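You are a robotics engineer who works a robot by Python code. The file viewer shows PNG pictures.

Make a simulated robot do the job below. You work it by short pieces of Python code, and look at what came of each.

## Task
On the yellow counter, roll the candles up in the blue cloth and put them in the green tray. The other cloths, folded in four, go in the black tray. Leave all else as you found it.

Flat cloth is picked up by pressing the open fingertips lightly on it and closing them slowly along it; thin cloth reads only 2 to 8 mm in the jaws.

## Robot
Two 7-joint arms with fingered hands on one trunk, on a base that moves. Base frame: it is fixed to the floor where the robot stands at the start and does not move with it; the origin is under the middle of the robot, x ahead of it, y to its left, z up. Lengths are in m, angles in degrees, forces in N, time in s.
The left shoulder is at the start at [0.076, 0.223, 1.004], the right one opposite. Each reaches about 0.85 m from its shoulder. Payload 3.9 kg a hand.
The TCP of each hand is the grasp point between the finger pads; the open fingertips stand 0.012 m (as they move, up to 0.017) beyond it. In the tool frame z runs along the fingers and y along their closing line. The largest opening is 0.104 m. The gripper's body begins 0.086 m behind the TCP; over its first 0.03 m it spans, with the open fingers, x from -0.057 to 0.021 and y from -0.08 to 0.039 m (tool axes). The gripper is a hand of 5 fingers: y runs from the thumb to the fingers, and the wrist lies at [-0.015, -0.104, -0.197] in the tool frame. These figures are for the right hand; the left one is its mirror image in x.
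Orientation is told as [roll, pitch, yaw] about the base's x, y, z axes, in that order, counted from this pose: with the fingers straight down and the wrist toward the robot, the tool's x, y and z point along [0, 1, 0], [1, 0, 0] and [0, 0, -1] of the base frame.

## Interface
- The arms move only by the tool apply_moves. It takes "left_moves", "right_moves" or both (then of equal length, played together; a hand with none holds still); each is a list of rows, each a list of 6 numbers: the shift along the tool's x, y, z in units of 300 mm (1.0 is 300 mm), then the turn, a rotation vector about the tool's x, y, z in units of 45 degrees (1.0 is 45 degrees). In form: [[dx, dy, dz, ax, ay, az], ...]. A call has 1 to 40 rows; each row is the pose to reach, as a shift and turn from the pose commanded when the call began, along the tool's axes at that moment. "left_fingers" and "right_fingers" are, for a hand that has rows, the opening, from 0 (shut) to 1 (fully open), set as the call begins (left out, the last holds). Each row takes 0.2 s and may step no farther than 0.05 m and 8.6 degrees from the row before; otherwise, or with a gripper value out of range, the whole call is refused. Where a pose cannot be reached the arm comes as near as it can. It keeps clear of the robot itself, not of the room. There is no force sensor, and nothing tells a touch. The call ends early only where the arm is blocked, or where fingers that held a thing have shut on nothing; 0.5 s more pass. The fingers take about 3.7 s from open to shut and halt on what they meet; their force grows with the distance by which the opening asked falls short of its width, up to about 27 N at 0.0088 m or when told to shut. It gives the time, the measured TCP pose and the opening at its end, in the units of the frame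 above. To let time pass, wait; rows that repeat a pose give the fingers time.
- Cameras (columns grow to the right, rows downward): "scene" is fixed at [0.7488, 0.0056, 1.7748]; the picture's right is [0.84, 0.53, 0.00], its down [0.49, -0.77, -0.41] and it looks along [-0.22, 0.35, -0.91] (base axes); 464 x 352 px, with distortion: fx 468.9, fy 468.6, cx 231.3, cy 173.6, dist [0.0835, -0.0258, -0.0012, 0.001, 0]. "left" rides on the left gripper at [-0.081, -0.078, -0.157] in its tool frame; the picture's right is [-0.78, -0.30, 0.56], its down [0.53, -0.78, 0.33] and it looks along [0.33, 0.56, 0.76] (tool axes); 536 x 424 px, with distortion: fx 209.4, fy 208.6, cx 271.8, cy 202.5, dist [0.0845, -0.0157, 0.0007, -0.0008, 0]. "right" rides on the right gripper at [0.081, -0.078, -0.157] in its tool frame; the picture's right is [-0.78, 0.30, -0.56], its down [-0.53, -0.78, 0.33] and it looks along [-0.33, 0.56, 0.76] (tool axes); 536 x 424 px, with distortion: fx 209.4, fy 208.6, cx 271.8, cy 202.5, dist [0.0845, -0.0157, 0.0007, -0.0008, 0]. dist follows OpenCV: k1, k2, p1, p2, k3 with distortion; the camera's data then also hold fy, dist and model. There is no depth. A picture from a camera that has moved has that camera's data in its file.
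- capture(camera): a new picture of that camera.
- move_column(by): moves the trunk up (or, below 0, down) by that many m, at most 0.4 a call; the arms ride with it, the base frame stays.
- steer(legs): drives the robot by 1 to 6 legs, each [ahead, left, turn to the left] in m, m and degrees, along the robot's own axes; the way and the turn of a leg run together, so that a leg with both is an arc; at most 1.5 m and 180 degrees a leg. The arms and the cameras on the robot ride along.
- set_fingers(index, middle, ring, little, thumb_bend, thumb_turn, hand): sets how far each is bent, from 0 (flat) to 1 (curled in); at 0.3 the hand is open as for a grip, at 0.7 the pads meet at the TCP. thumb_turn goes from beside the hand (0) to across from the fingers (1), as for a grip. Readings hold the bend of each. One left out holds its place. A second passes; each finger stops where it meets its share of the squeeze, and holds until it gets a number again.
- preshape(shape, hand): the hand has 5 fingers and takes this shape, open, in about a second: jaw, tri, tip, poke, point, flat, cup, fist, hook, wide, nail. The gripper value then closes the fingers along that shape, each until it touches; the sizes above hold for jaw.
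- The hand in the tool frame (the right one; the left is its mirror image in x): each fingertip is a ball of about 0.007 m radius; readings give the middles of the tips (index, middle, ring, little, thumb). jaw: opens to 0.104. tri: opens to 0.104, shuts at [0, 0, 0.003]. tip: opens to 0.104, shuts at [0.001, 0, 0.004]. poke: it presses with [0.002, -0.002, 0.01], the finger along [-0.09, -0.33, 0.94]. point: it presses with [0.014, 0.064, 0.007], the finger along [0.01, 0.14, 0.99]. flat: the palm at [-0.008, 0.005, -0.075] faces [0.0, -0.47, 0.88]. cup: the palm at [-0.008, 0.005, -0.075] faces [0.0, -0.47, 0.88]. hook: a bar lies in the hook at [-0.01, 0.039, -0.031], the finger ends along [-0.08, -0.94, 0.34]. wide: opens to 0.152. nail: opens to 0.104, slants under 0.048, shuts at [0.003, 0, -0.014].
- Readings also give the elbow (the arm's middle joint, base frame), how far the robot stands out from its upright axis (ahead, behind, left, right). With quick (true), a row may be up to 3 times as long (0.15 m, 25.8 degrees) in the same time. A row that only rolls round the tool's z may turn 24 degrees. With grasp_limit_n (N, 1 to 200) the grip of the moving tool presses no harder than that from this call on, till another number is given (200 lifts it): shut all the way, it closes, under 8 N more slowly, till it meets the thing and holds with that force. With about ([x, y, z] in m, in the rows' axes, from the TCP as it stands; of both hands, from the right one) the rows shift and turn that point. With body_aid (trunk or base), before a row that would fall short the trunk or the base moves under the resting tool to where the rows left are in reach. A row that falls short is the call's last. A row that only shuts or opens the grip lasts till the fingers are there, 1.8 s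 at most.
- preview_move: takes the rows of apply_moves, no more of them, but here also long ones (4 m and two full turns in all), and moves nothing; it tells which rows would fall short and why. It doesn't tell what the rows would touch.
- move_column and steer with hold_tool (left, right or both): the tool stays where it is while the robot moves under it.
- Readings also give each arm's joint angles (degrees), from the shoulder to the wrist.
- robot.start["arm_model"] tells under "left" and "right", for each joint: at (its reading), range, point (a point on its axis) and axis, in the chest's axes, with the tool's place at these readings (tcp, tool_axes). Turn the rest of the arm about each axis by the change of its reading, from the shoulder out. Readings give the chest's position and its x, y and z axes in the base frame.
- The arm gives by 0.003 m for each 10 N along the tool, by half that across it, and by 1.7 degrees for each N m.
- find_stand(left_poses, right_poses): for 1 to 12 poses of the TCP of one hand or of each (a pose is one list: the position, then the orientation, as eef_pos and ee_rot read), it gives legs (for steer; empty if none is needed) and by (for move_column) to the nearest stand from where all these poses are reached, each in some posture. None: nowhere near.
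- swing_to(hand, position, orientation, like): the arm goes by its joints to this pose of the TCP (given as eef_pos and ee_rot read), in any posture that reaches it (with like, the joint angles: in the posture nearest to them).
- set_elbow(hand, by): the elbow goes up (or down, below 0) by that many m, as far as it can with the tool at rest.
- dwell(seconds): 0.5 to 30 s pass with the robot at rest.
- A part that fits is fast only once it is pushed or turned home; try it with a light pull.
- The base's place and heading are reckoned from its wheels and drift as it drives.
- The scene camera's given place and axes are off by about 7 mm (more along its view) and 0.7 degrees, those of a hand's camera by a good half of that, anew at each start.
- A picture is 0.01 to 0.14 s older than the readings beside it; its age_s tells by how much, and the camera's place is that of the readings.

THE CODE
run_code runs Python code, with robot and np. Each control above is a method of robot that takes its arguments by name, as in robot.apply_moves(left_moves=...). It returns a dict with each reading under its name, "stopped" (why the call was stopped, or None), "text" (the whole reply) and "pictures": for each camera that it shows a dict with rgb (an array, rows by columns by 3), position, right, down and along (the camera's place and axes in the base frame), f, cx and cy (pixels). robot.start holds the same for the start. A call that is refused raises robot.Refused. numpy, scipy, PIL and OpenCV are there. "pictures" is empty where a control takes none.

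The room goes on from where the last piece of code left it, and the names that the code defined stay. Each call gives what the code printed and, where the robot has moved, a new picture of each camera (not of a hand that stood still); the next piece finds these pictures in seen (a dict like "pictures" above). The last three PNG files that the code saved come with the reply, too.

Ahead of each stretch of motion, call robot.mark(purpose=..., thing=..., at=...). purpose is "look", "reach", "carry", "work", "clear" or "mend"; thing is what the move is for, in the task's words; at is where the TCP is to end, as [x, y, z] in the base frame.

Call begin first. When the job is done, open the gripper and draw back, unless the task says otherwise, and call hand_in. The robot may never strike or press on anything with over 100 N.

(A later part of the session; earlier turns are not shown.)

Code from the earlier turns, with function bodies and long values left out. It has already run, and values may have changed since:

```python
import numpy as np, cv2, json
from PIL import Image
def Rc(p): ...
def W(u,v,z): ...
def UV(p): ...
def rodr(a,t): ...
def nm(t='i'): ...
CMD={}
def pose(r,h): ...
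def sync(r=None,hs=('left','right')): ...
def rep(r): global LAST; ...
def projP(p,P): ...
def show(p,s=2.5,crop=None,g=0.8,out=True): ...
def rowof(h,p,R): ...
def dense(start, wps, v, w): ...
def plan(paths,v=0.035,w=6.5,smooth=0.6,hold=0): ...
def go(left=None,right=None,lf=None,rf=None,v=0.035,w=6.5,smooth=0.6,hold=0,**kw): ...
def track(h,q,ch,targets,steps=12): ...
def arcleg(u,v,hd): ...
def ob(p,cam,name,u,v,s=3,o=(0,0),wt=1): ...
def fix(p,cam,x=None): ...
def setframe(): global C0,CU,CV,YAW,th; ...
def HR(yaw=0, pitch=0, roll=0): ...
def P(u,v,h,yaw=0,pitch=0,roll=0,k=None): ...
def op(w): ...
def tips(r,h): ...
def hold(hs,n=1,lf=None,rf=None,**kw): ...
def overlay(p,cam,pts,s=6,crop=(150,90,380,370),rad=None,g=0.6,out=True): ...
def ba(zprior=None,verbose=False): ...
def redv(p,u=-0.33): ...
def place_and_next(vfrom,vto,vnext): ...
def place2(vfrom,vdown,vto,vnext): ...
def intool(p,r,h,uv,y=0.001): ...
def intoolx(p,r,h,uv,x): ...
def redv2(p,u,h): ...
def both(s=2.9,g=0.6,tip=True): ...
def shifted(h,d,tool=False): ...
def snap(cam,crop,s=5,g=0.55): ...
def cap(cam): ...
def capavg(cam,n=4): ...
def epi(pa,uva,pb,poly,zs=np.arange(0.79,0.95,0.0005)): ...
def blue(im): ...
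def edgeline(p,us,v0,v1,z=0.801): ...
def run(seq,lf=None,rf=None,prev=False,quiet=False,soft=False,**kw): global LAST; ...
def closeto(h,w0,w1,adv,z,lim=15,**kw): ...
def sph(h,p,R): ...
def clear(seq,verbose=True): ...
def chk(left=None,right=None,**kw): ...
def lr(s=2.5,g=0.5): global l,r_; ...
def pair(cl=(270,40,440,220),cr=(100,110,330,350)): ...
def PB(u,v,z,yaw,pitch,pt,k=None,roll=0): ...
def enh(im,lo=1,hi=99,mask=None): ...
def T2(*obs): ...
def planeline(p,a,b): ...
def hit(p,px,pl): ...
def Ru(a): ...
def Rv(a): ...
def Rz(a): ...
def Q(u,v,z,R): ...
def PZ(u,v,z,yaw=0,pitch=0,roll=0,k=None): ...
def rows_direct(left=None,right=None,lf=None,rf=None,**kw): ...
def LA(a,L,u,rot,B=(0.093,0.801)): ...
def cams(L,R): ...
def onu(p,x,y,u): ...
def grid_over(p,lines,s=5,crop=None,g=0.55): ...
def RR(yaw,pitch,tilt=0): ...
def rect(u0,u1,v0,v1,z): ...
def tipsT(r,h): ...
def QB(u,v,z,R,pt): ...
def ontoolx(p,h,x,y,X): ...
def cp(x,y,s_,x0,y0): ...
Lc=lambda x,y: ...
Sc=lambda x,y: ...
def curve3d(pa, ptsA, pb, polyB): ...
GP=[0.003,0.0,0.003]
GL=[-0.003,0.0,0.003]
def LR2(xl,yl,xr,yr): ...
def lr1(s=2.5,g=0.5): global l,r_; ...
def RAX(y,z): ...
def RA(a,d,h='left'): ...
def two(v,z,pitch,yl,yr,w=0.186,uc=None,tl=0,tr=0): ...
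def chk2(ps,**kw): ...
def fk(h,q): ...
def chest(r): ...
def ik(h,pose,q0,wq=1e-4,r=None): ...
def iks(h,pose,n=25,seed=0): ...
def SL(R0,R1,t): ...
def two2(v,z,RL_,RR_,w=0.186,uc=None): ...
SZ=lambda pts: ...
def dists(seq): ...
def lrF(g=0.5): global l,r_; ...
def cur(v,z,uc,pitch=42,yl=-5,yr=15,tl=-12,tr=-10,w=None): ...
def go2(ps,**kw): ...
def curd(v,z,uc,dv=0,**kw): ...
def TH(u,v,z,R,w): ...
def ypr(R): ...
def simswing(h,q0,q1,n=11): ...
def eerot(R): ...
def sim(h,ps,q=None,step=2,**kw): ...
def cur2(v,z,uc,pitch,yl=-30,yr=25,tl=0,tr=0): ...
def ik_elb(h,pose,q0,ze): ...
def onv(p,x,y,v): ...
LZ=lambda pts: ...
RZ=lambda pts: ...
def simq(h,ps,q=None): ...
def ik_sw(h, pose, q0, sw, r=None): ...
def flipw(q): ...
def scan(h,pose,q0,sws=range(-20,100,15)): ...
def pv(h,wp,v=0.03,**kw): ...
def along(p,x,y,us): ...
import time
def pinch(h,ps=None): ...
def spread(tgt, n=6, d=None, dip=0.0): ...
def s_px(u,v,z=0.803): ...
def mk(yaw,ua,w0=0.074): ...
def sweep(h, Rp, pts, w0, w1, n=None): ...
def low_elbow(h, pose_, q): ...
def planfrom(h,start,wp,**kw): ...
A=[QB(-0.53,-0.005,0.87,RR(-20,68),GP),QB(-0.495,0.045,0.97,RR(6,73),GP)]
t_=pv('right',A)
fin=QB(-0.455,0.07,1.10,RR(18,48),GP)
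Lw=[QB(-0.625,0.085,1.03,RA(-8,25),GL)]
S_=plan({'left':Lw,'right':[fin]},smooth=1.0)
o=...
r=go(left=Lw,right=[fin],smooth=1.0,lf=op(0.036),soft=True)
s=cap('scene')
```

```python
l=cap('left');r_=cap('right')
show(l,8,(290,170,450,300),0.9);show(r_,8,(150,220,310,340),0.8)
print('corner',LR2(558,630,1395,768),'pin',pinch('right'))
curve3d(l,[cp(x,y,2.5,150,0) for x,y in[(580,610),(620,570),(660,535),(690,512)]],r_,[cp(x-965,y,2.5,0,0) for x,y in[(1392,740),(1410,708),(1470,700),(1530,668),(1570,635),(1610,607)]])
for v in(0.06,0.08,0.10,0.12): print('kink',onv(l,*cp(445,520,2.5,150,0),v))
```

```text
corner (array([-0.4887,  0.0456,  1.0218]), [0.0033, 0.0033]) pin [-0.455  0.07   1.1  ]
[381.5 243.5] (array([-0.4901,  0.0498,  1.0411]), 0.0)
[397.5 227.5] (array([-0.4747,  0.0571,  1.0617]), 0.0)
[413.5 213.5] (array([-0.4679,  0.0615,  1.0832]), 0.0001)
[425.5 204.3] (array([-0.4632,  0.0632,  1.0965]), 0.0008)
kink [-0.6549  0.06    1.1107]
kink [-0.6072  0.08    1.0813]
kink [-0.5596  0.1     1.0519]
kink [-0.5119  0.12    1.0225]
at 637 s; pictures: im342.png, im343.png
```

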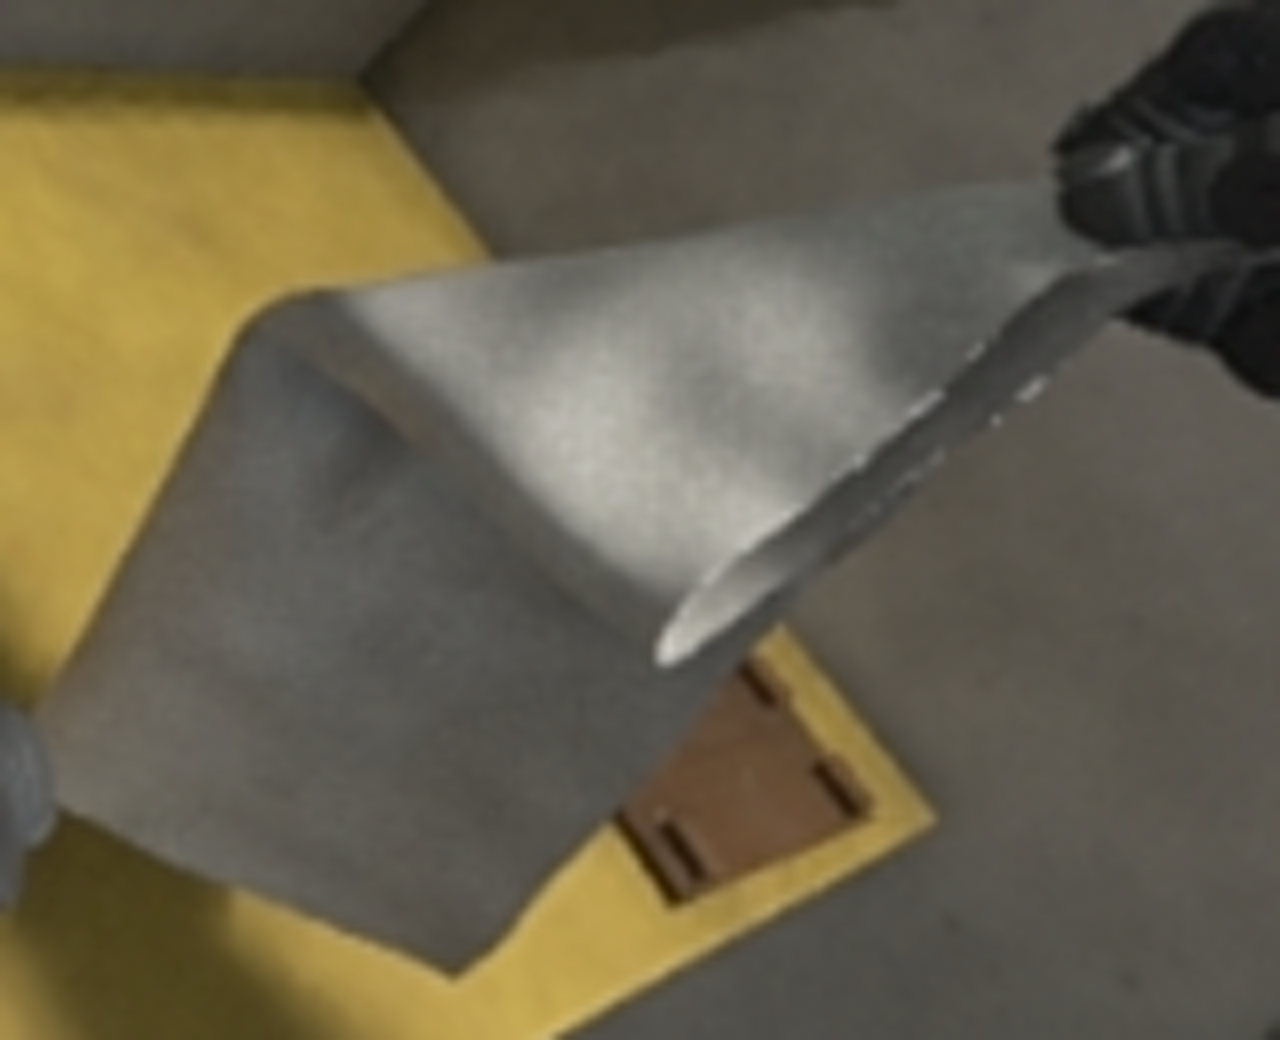

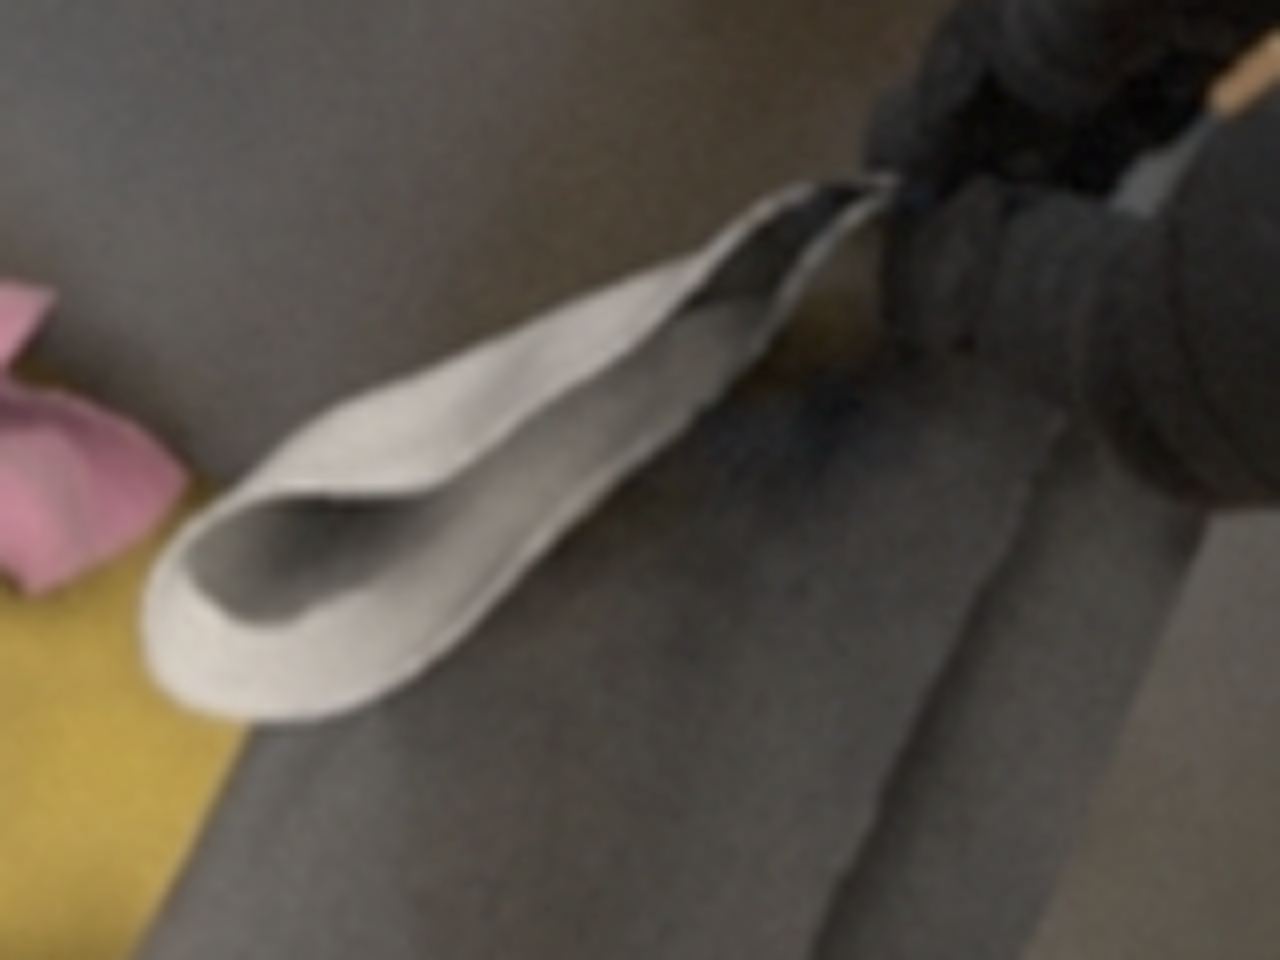

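```python
def RZ(az,roll,el=0):
    # left hand: z at azimuth az (from +u), raised by el; roll 0 = handshake, 90 = palm down
    a=np.radians(az);e=np.radians(el);z=np.array([np.cos(a)*np.cos(e),np.sin(a)*np.cos(e),np.sin(e)]);n=np.array([-np.sin(a),np.cos(a),0]);up=np.cross(z,n);ro=np.radians(roll)
    return RAX(n*np.cos(ro)+up*np.sin(ro),z)
def ax(R,k): return UV(W(0,0,0)+R[:,k])-UV(W(0,0,0))
for ry in(18,5):
  Rn=QB(-0.455,0.07,1.10,RR(ry,48),GP)
  for az,roll,el in[(50,45,0),(45,35,0),(40,30,0),(55,50,10),(40,45,0)]:
    RL=RZ(az,roll,el);tg=np.array([-0.487,0.062,1.036]);wp=[QB(*(tg-0.045*ax(RL,2)),RL,GL),QB(*tg,RL,GL)]
    S_=plan({'left':wp,'right':[Rn,Rn]});o=simq('left',S_['left'])
    print(ry,az,roll,el,round(max(x[1] for x in o),4),o[-1][0].round().astype(int),o[-1][2].round(2),clear(S_,False),robot.preview_move(**{h+'_moves':[rowof(h,*x) for x in S_[h]] for h in S_})['text'][:110].replace('\n',' '))
```

```text
18 50 45 0 0.0 [ 20   5 -60  91 -97 -55 152] [-0.84 -0.26  0.94] {} every row is in reach left fingertips at the last pose, as now bent (base frame): [[0.369, 0.269, 1.057], [0.3
18 45 35 0 0.0 [ 16   4 -56  94 -93 -49 156] [-0.84 -0.28  0.93] {} every row is in reach left fingertips at the last pose, as now bent (base frame): [[0.367, 0.272, 1.054], [0.3
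18 40 30 0 0.0 [ 13   3 -51  96 -91 -40 157] [-0.84 -0.29  0.92] {} every row is in reach left fingertips at the last pose, as now bent (base frame): [[0.367, 0.274, 1.053], [0.3
18 55 50 10 0.0 [  19   -1  -58   78 -116  -64  165] [-0.81 -0.26  0.94] {} every row is in reach left fingertips at the last pose, as now bent (base frame): [[0.368, 0.264, 1.058], [0.3
18 40 45 0 0.0001 [  14    5  -50   93 -107  -37  163] [-0.85 -0.28  0.93] {} every row is in reach left fingertips at the last pose, as now bent (base frame): [[0.37, 0.271, 1.057], [0.36
5 50 45 0 0.0 [ 20   5 -60  91 -97 -55 152] [-0.84 -0.26  0.94] {} every row is in reach left fingertips at the last pose, as now bent (base frame): [[0.369, 0.269, 1.057], [0.3
5 45 35 0 0.0 [ 16   4 -56  94 -93 -49 156] [-0.84 -0.28  0.93] {} every row is in reach left fingertips at the last pose, as now bent (base frame): [[0.367, 0.272, 1.054], [0.3
5 40 30 0 0.0 [ 13   3 -51  96 -91 -40 157] [-0.84 -0.29  0.92] {} every row is in reach left fingertips at the last pose, as now bent (base frame): [[0.367, 0.274, 1.053], [0.3
5 55 50 10 0.0 [  19   -1  -58   78 -116  -64  165] [-0.81 -0.26  0.94] {} every row is in reach left fingertips at the last pose, as now bent (base frame): [[0.368, 0.264, 1.058], [0.3
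5 40 45 0 0.0001 [  14    5  -50   93 -107  -37  163] [-0.85 -0.28  0.93] {} every row is in reach left fingertips at the last pose, as now bent (base frame): [[0.37, 0.271, 1.057], [0.36
at 637 s; pictures: scene
```

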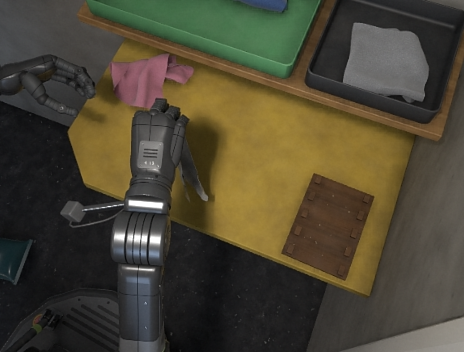

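```python
robot.mark(purpose='reach',thing='white cloth (fold corner)',at=list(map(float,W(-0.487,0.062,1.036))))
RL=RZ(48,40,0);tg=np.array([-0.488,0.064,1.036])
Lw=[QB(-0.585,0.035,1.03,SL(CMD['left'][1],RL,0.6),GL),QB(*(tg-0.048*ax(RL,2)),RL,GL)]
Rn=[QB(-0.455,0.07,1.10,RR(13,48),GP),QB(-0.455,0.07,1.10,RR(10,48),GP)]
clear(plan({'left':Lw,'right':Rn}))
r=go(left=Lw,right=Rn,smooth=0.8,soft=True)
time.sleep(2)
lr1(g=0.8)
show(l,7,(230,150,400,310),0.7)
print([UV(t).round(3) for t in tips(r,'left')])
```

```text
clear {}
t 640.3 stopped None
  left uvz [-0.5241  0.0264  1.0349] rot [-90.4, -39.6, 149.4] w 0.0363 elb [-0.87 -0.32  0.92] q [8, 8, -54, 102, -100, -48, 153]
  right uvz [-0.451   0.0678  1.1024] rot [0.2, -48.1, 111.7] w 0.0 elb [-0.32 -0.33  0.94] q [14, 13, -13, 133, 9, -57, 10]
[array([-0.533,  0.04 ,  1.056]), array([-0.541,  0.047,  1.042]), array([-0.552,  0.052,  1.031]), array([-0.568,  0.049,  1.018]), array([-0.507,  0.015,  1.018])]
at 641 s; pictures: scene, right, left, i344.png, im345.png
```

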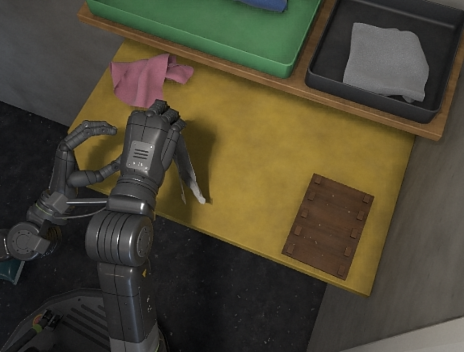

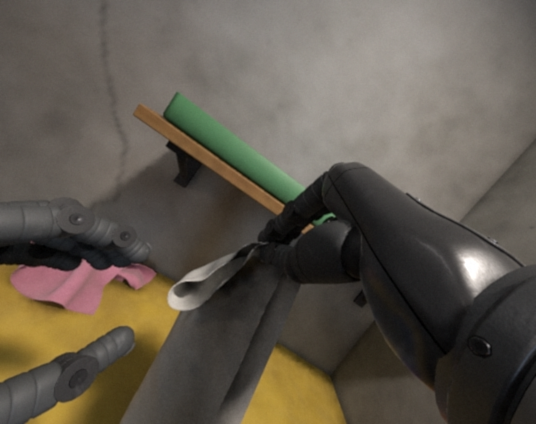

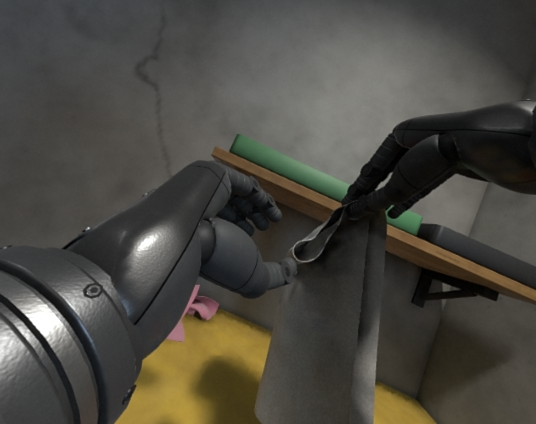

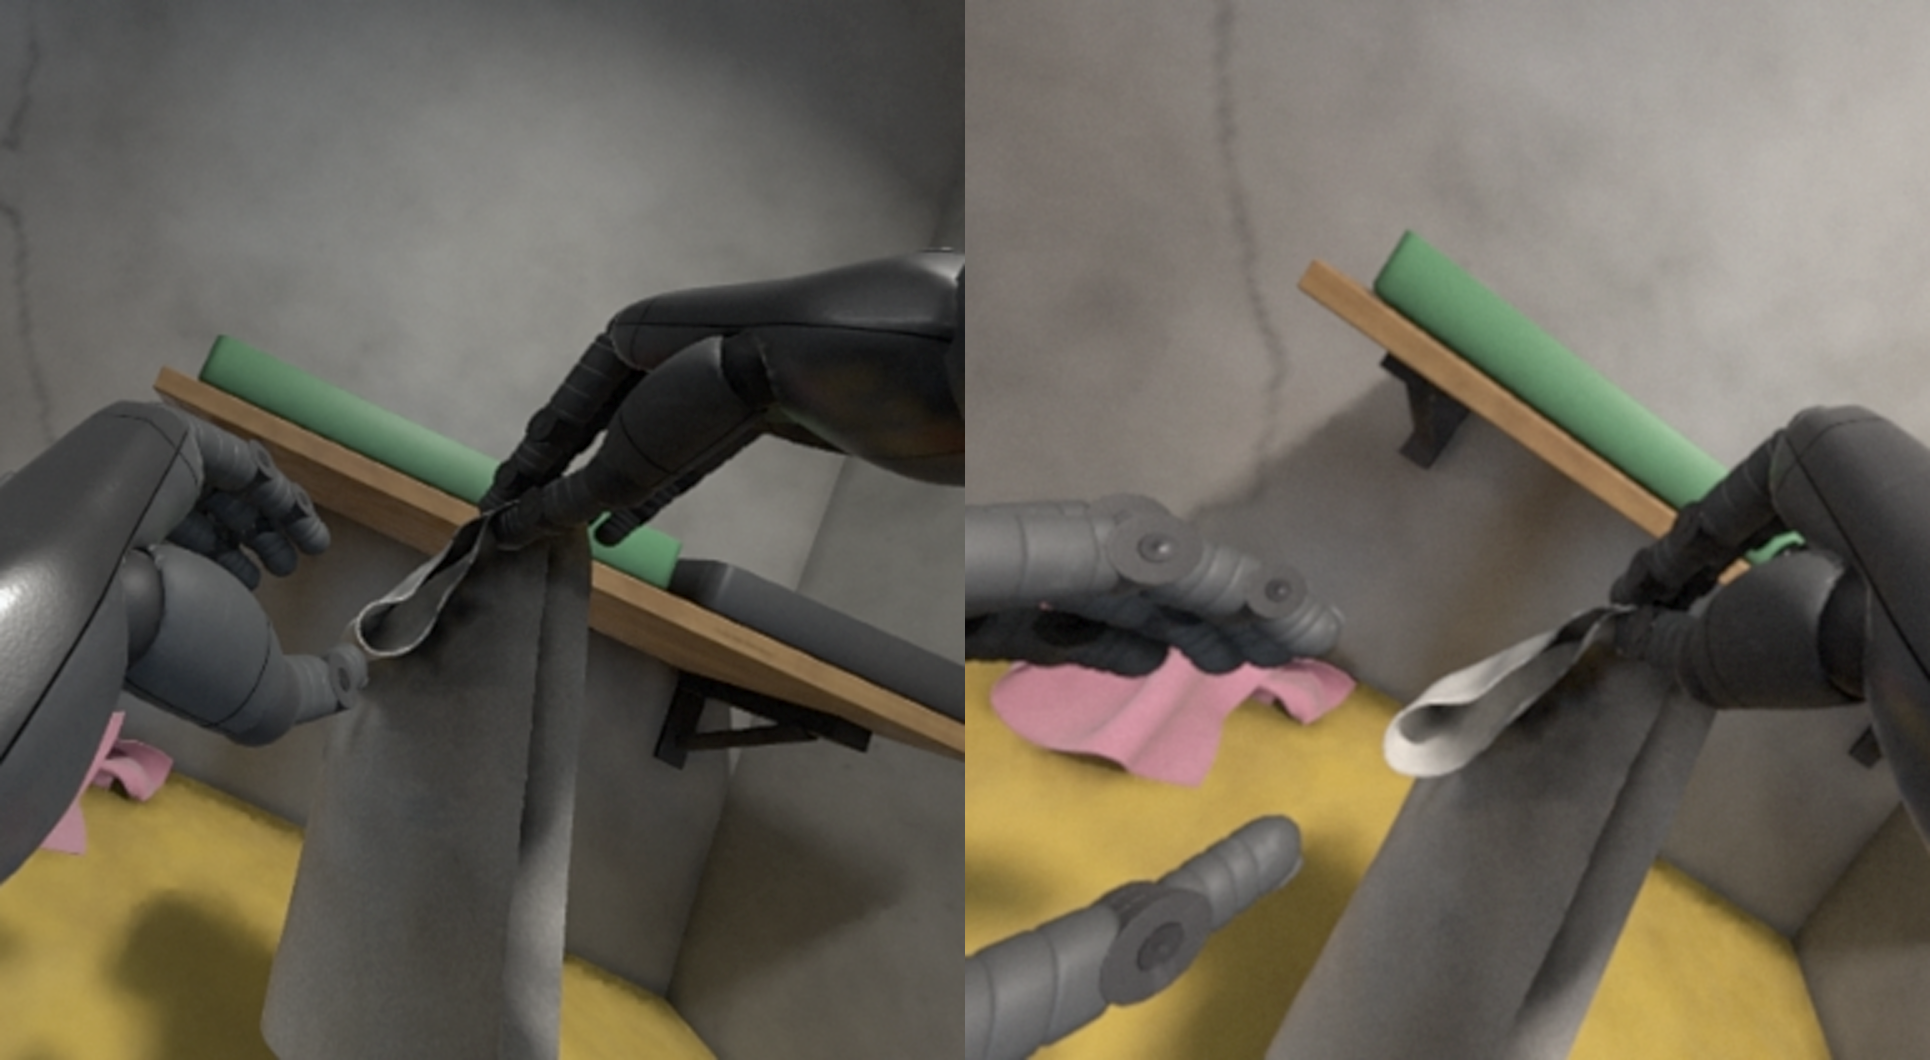

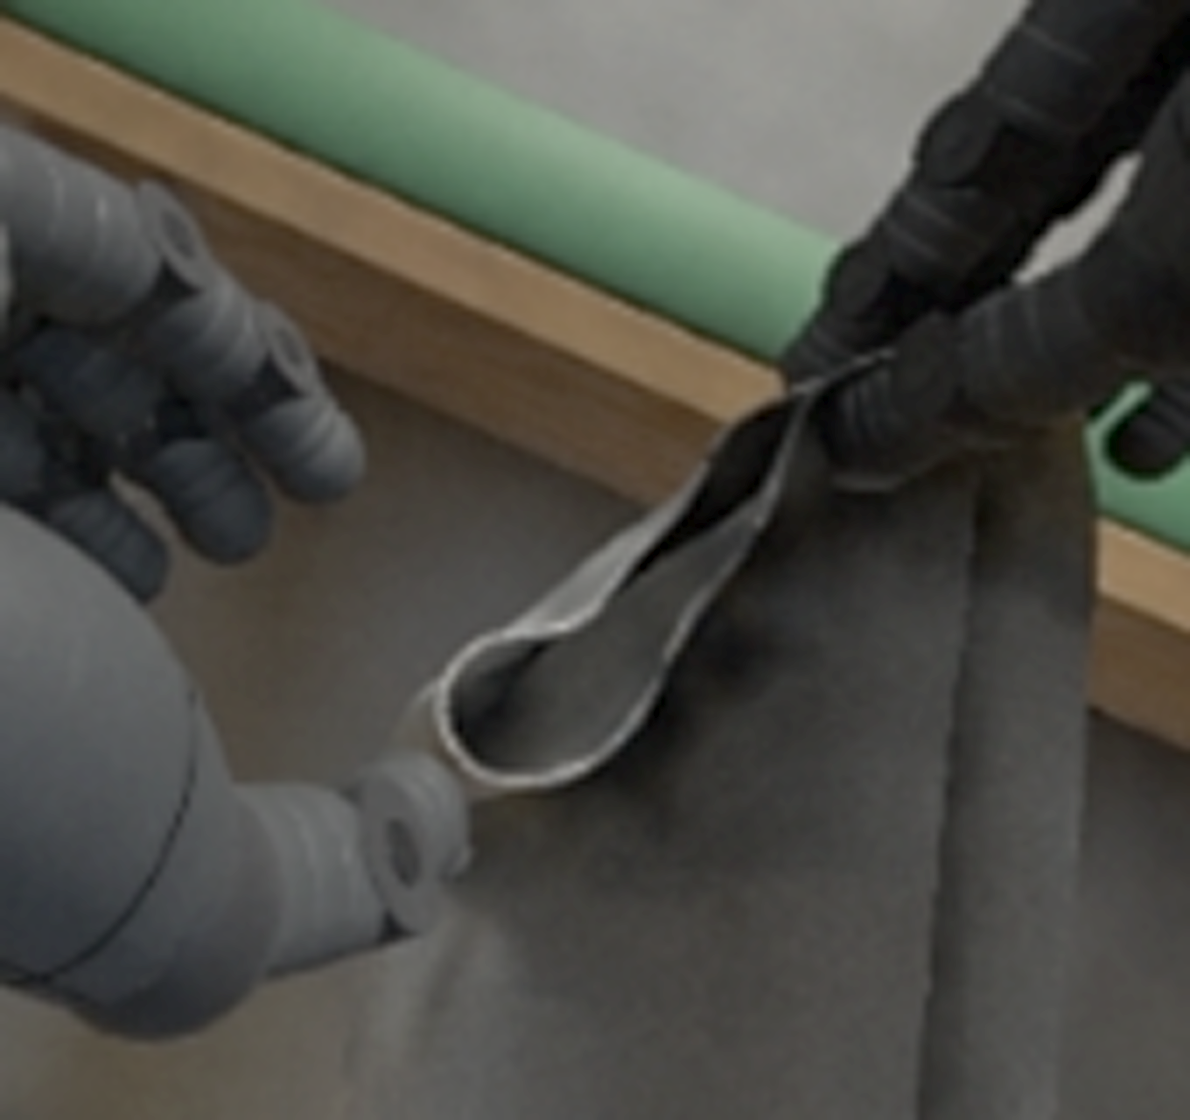

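```python
pl=[(358,630),(375,652),(405,652),(430,630),(368,610),(400,595)]
pr=[(1470,700),(1435,703),(1405,712),(1388,740),(1400,768),(1430,776),(1465,765),(1500,730),(1550,680)]
out=curve3d(l,[cp(x,y,2.5,150,0) for x,y in pl],r_,[cp(x-965,y,2.5,0,0) for x,y in pr])
print(LR2(393,628,1432,742))
for X in[(-0.492,0.048,1.024),(-0.49,0.05,1.035)]:
    x,y=projP(l,np.array([W(*X)]));x2,y2=projP(r_,np.array([W(*X)]));print((x+.5-150)*2.5,(y+.5)*2.5,(x2+.5)*2.5+965,(y2+.5)*2.5)
```

```text
[292.7 251.5] (array([-0.4974,  0.0614,  1.0305]), 0.0)
[299.5 260.3] (array([-0.4929,  0.0399,  1.027 ]), 0.0001)
[311.5 260.3] (array([-0.483 ,  0.0367,  1.0319]), 0.0)
[321.5 251.5] (array([-0.4804,  0.0277,  1.0436]), 0.0)
[296.7 243.5] (array([-0.5007,  0.0429,  1.0405]), 0.0003)
[309.5 237.5] (array([-0.4991,  0.0148,  1.0505]), 0.0)
(array([-0.4893,  0.0403,  1.0381]), [0.0005, 0.0005])
[369.7141] [655.6503] [1406.0469] [756.6082]
[383.6166] [631.4492] [1433.7809] [728.3539]
at 641 s; pictures: none, as the robot has not moved
```

```python
tg=np.array([-0.486,0.061,1.035])
r=go(left=[QB(-0.500,0.036,1.033,RL,GL),QB(*tg,RL,GL)],lf=op(0.041),v=0.014,soft=True)
l=cap('left');r_=cap('right')
Image.fromarray(np.hstack([show(l,6,(230,170,380,310),0.7,False),show(r_,6,(110,210,280,350),0.7,False)])).save(nm())
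print([UV(t).round(3) for t in tips(r,'left')])
```

```text
t 642.1 stopped None
  left uvz [-0.4898  0.0588  1.0338] rot [-90.4, -39.7, 149.4] w 0.0412 elb [-0.83 -0.29  0.93] q [14, 2, -54, 93, -100, -48, 155]
  right uvz [-0.4508  0.068   1.1024] rot [0.2, -48.1, 111.6] w 0.0 elb [-0.32 -0.33  0.94] q [14, 13, -13, 133, 9, -57, 10]
[array([-0.5  ,  0.074,  1.057]), array([-0.508,  0.081,  1.043]), array([-0.519,  0.086,  1.03 ]), array([-0.536,  0.084,  1.02 ]), array([-0.471,  0.046,  1.016])]
at 642 s; pictures: scene, left, i346.png
```

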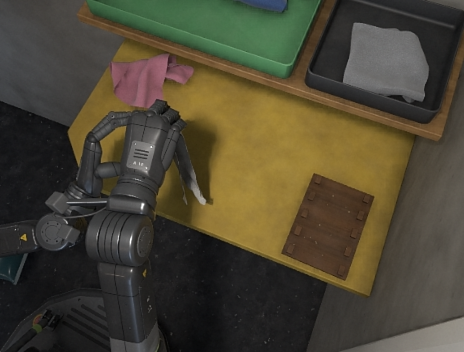

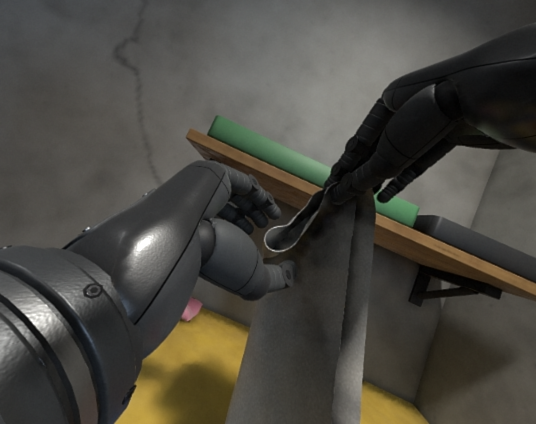

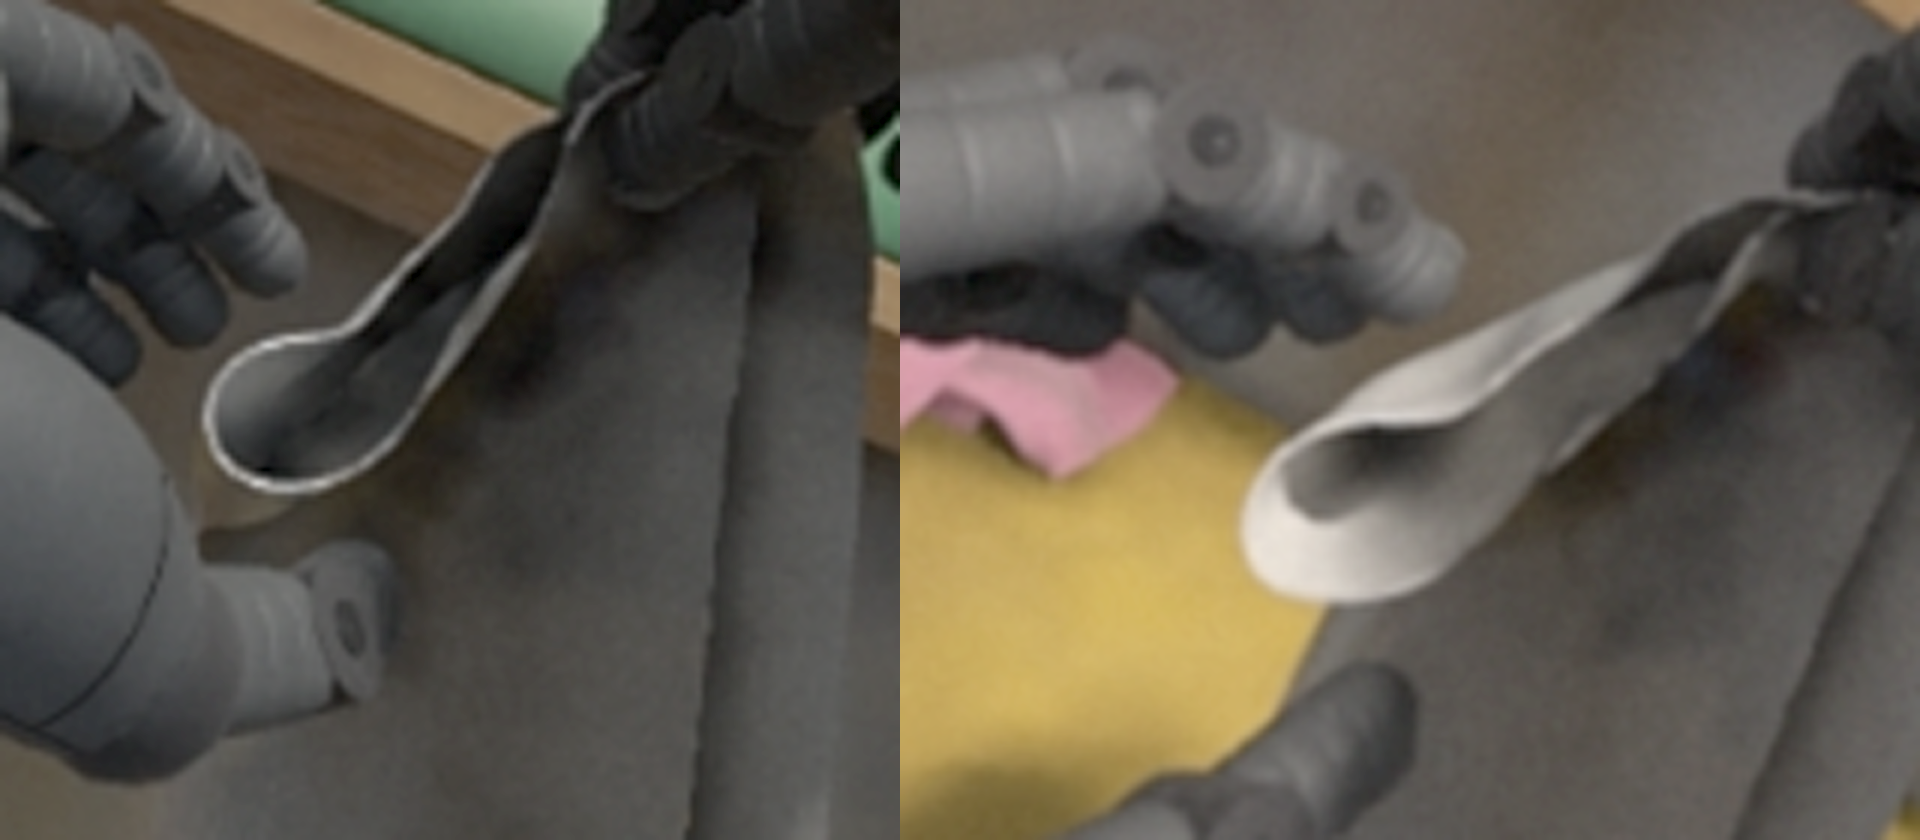

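```python
a_=shifted('left',(0.001,0.004,0.001))
r=run({'left':[a_]*8},lf=0,soft=True,grasp_limit_n=20)
l=cap('left');r_=cap('right')
Image.fromarray(np.hstack([show(l,6,(230,170,380,310),0.7,False),show(r_,6,(110,210,280,350),0.7,False)])).save(nm())
print([UV(t).round(3) for t in tips(r,'left')],np.linalg.norm(pinch('left')-pinch('right')))
show(l,2.5,None,0.7)
```

```text
t 644.1 stopped None
  left uvz [-0.4887  0.0631  1.0348] rot [-90.4, -39.7, 149.4] w 0.0 elb [-0.83 -0.29  0.93] q [15, 2, -53, 92, -100, -48, 155]
  right uvz [-0.4507  0.068   1.1023] rot [0.2, -48.1, 111.6] w 0.0 elb [-0.32 -0.33  0.94] q [14, 13, -13, 133, 9, -57, 10]
[array([-0.486,  0.068,  1.043]), array([-0.492,  0.074,  1.028]), array([-0.502,  0.076,  1.013]), array([-0.519,  0.073,  1.003]), array([-0.481,  0.062,  1.03 ])] 0.07085901495222774
at 646 s; pictures: scene, left, i347.png, im348.png
```

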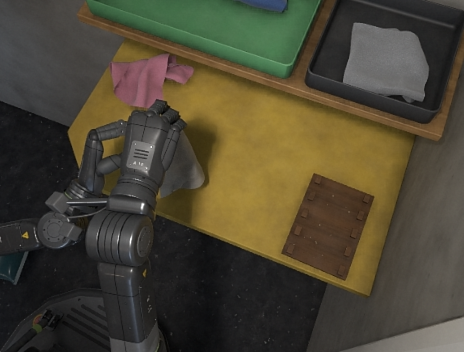

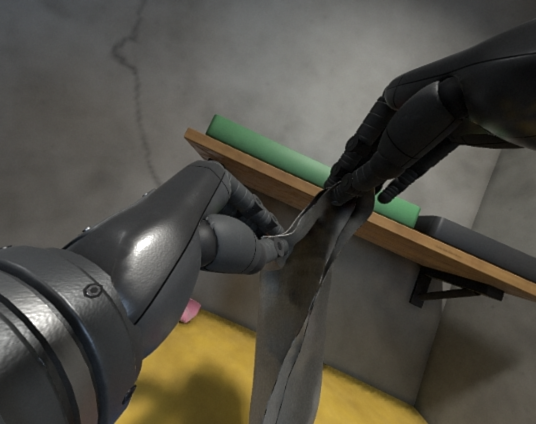

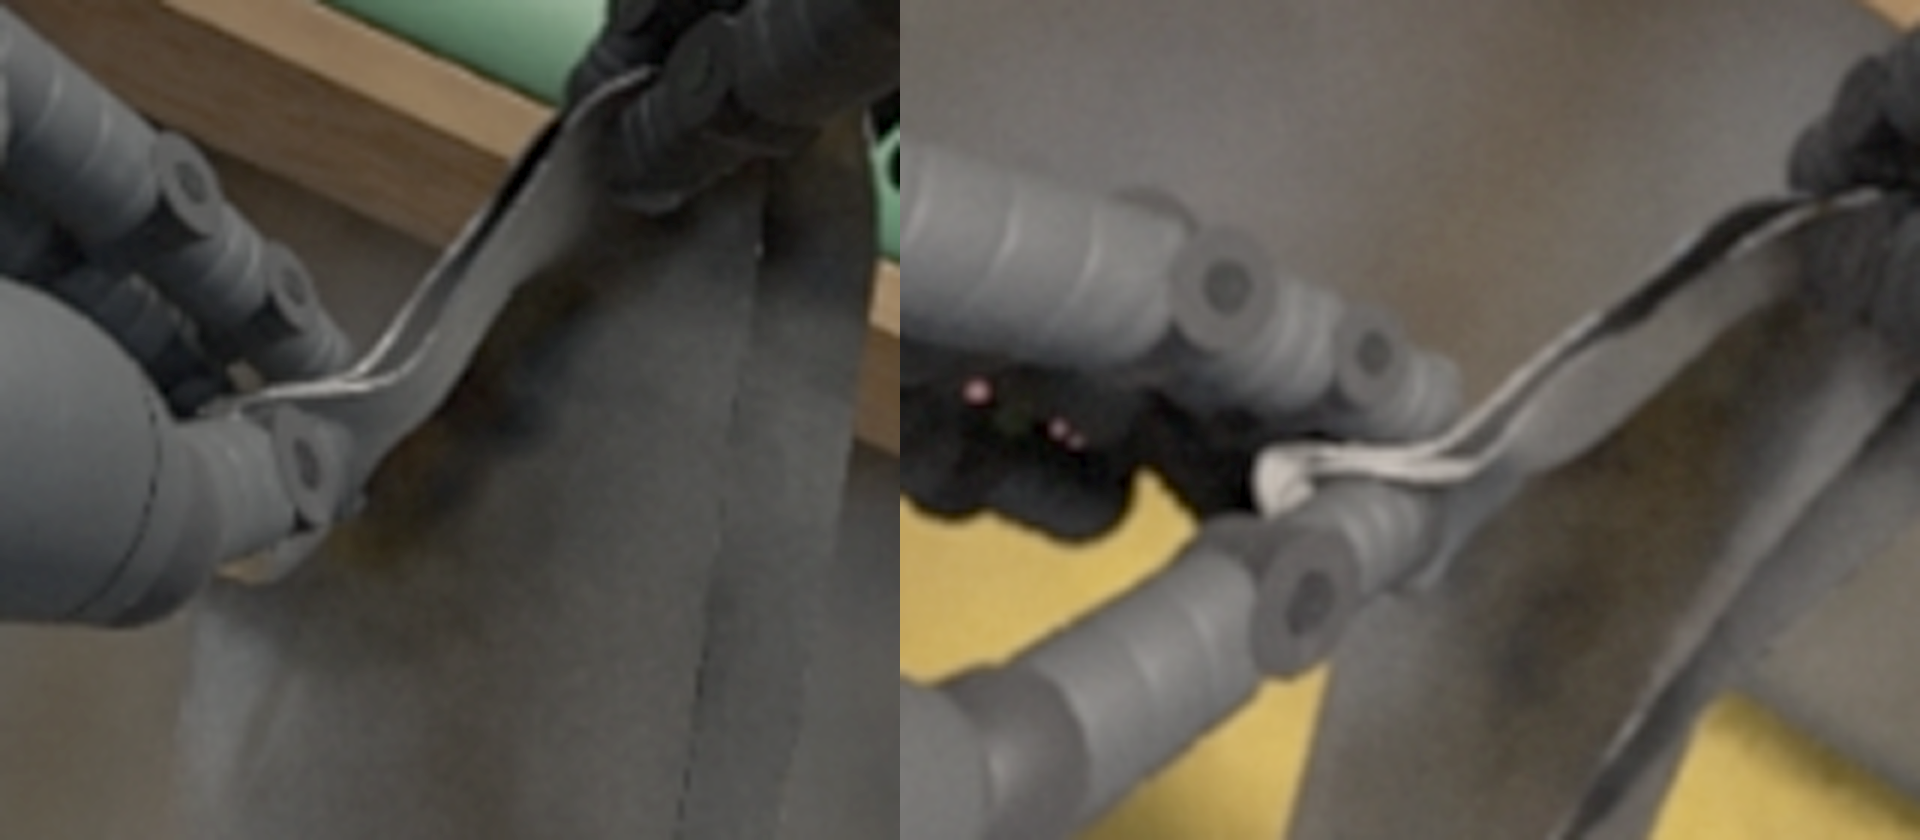

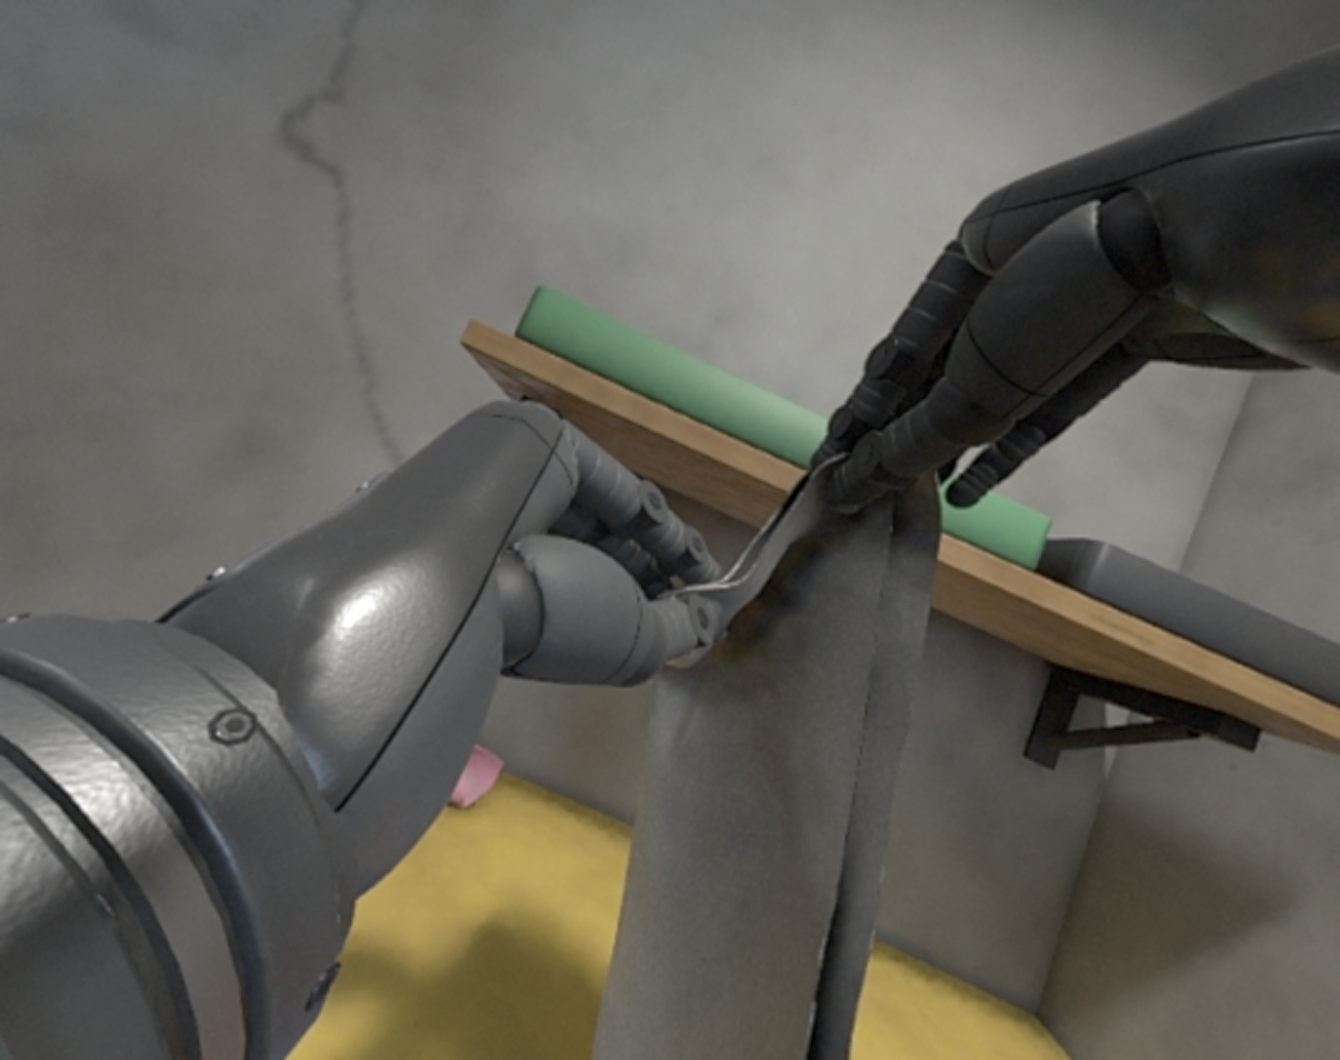

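```python
W2=0.070;uc=-0.44
K2=dict(yl=-32,yr=28,tl=-8,tr=10)
sp=spread(cur2(-0.01,1.075,uc,44,**K2),dip=0.004)
f1=[cur2(v,z,uc,42,**K2) for v,z in[(-0.036,1.03),(-0.036,0.96),(0,0.912),(0.09,0.868),(0.17,0.845),(0.15,0.878),(0.08,0.892),(0.02,0.862),(-0.012,0.825)]]
allp=sp+f1
S_=plan({'left':[p[0] for p in allp],'right':[p[1] for p in allp]});clear(S_);print(len(S_['left']),dists(S_)[:16])
for h in('left','right'):
    o=simq(h,S_[h])
    for i in list(range(0,len(o),3))+[len(o)-1]: x=o[i];print(h[0],i,pinch(h,S_[h][i]).round(2),x[0].round().astype(int),round(x[1],4),x[2].round(2))
chk(left=[p[0] for p in allp],right=[p[1] for p in allp])
```

```text
clear {'hands': (0.026, 13, (7, 7))}
30 [0.07, 0.069, 0.068, 0.067, 0.067, 0.066, 0.066, 0.067, 0.067, 0.068, 0.069, 0.07, 0.07, 0.07, 0.07, 0.07]
l 0 [-0.49  0.06  1.04] [ 14   2 -53  94 -98 -45 150] 0.0 [-0.83 -0.29  0.93]
l 3 [-0.48  0.04  1.05] [ 14   7 -52 107 -73 -39 112] 0.0 [-0.86 -0.29  0.93]
l 6 [-0.48  0.02  1.06] [ 23  12 -60 117 -45 -51  79] 0.0 [-0.88 -0.24  0.95]
l 9 [-0.48  0.    1.07] [ 34  11 -64 124 -25 -68  56] 0.0 [-0.87 -0.19  0.98]
l 12 [-0.48 -0.03  1.05] [ 38   9 -69 125 -19 -80  46] 0.0 [-0.85 -0.17  0.99]
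l 15 [-0.47 -0.03  0.95] [ 30  13 -75 116 -30 -68  55] 0.0 [-0.88 -0.21  0.97]
l 18 [-0.47  0.05  0.89] [ 33  14 -72  98 -31 -51  64] 0.0 [-0.88 -0.2   0.97]
l 21 [-0.47  0.14  0.85] [ 39   9 -69  75 -32 -35  70] 0.0 [-0.86 -0.17  0.99]
l 24 [-0.47  0.11  0.88] [ 39  12 -71  86 -27 -43  65] 0.0 [-0.87 -0.17  0.99]
l 27 [-0.47  0.02  0.86] [ 29  14 -74  97 -37 -51  68] 0.0 [-0.89 -0.22  0.96]
l 29 [-0.47 -0.01  0.82] [ 24  13 -77  95 -46 -51  72] 0.0 [-0.89 -0.24  0.95]
r 0 [-0.45  0.07  1.1 ] [ 14  14 -13 133  10 -57  10] 0.0 [-0.32 -0.34  0.94]
r 3 [-0.44  0.05  1.09] [ 12  21 -10 135  20 -57   8] 0.0 [-0.28 -0.35  0.95]
r 6 [-0.42  0.03  1.09] [  9  29  -7 137  30 -55   5] 0.0 [-0.24 -0.37  0.96]
r 9 [-0.41  0.    1.08] [  6  37  -3 138  40 -52   1] 0.0 [-0.2  -0.39  0.98]
r 12 [-0.41 -0.03  1.05] [ -4  41   0 139  44 -46  -4] 0.0 [-0.18 -0.44  0.99]
r 15 [-0.41 -0.03  0.95] [-13  39  -6 129  42 -30 -14] 0.0 [-0.2  -0.48  0.99]
r 18 [-0.4   0.05  0.89] [  2  37 -20 109  48 -21 -23] 0.0 [-0.21 -0.42  0.97]
r 21 [-0.41  0.14  0.85] [ 23  35 -37  85  65 -12 -34] 0.0 [-0.21 -0.32  0.99]
r 24 [-0.4   0.11  0.88] [ 15  35 -27  96  54 -20 -26] 0.0 [-0.21 -0.35  0.98]
r 27 [-0.41  0.02  0.86] [ -4  38 -21 109  48 -15 -25] 0.0 [-0.2  -0.44  0.98]
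r 29 [-0.4  -0.01  0.82] [ -9  41 -24 108  49  -7 -26] 0.0 [-0.2  -0.47  0.99]
clear {'hands': (0.026, 13, (7, 7))}
31 rows every row is in reach
left
at 647 s; pictures: scene
```

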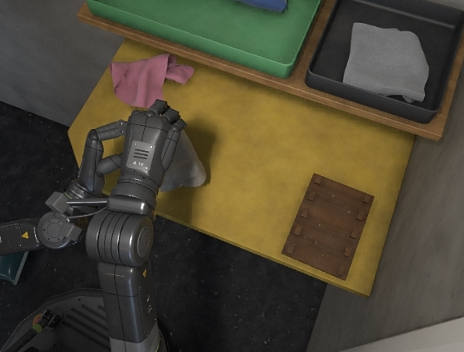

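```python
robot.mark(purpose='work',thing='white cloth (second fold)',at=list(map(float,W(uc+W2/2,-0.012,0.825))))
r=go2(sp,soft=True,smooth=0.9)
time.sleep(3)
l=cap('left');r_=cap('right')
Image.fromarray(np.hstack([show(l,3,(200,100,536,424),0.7,False),show(r_,3,(0,100,336,424),0.7,False)])).save(nm())
s=cap('scene');show(s,6,(80,120,240,260))
```

```text
t 650.2 stopped None
  left uvz [-0.4776 -0.0127  1.079 ] rot [8.8, -39.8, 63.3] w 0.0 elb [-0.84 -0.17  0.99] q [38, 6, -64, 126, -17, -80, 40]
  right uvz [-0.4017 -0.0113  1.0778] rot [-10.8, -39.0, 136.7] w 0.0 elb [-0.18 -0.41  1.  ] q [2, 42, -1, 139, 47, -49, -1]
at 651 s; pictures: scene, right, left, im350.png
```

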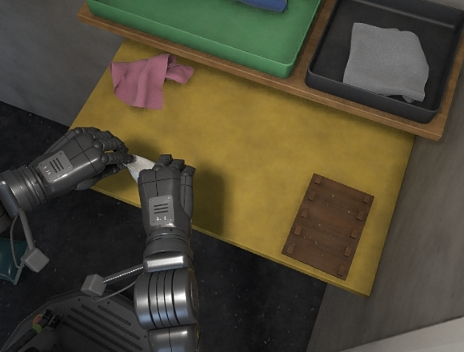

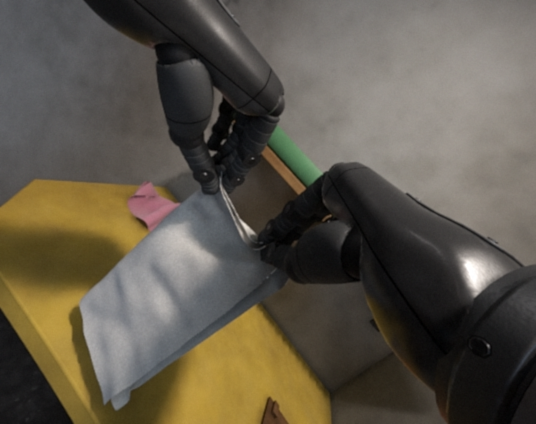

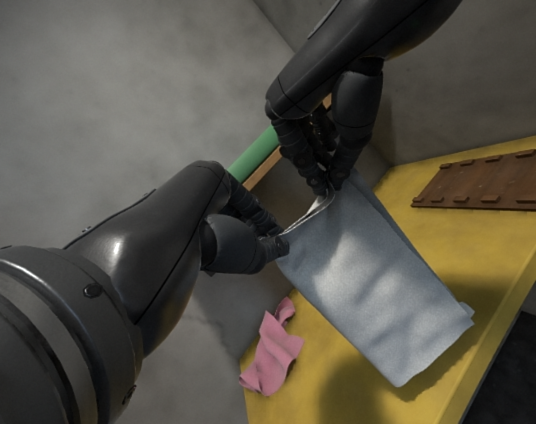

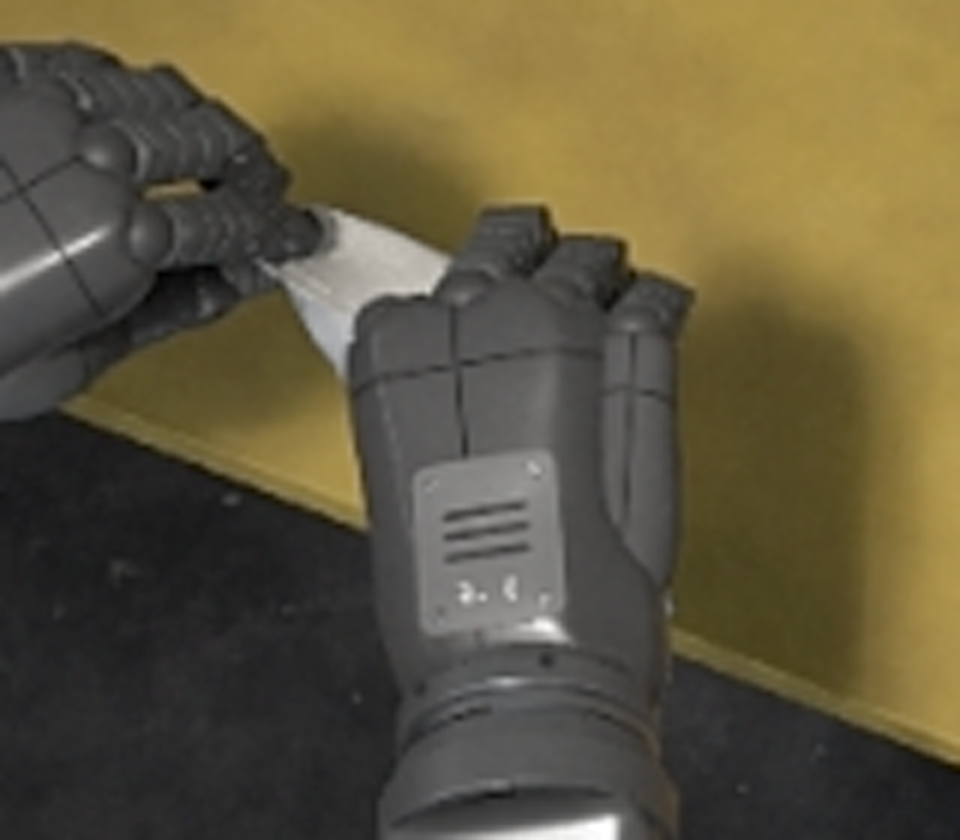

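```python
show(l,6,(360,250,500,400),0.8);show(r_,6,(60,270,200,420),0.8)
print('BL',T2((l,399,387),(r_,79,304)),'BR',T2((l,474,323),(r_,104,404)),'BR2',T2((l,472,311),(r_,115,410)))
```

```text
BL (array([-0.5011,  0.0138,  0.8407]), [0.0028, 0.0028]) BR (array([-0.3956, -0.0201,  0.8477]), [0.0026, 0.0026]) BR2 (array([-0.384 , -0.0152,  0.8484]), [0.0035, 0.0035])
at 651 s; pictures: im351.png, im352.png
```

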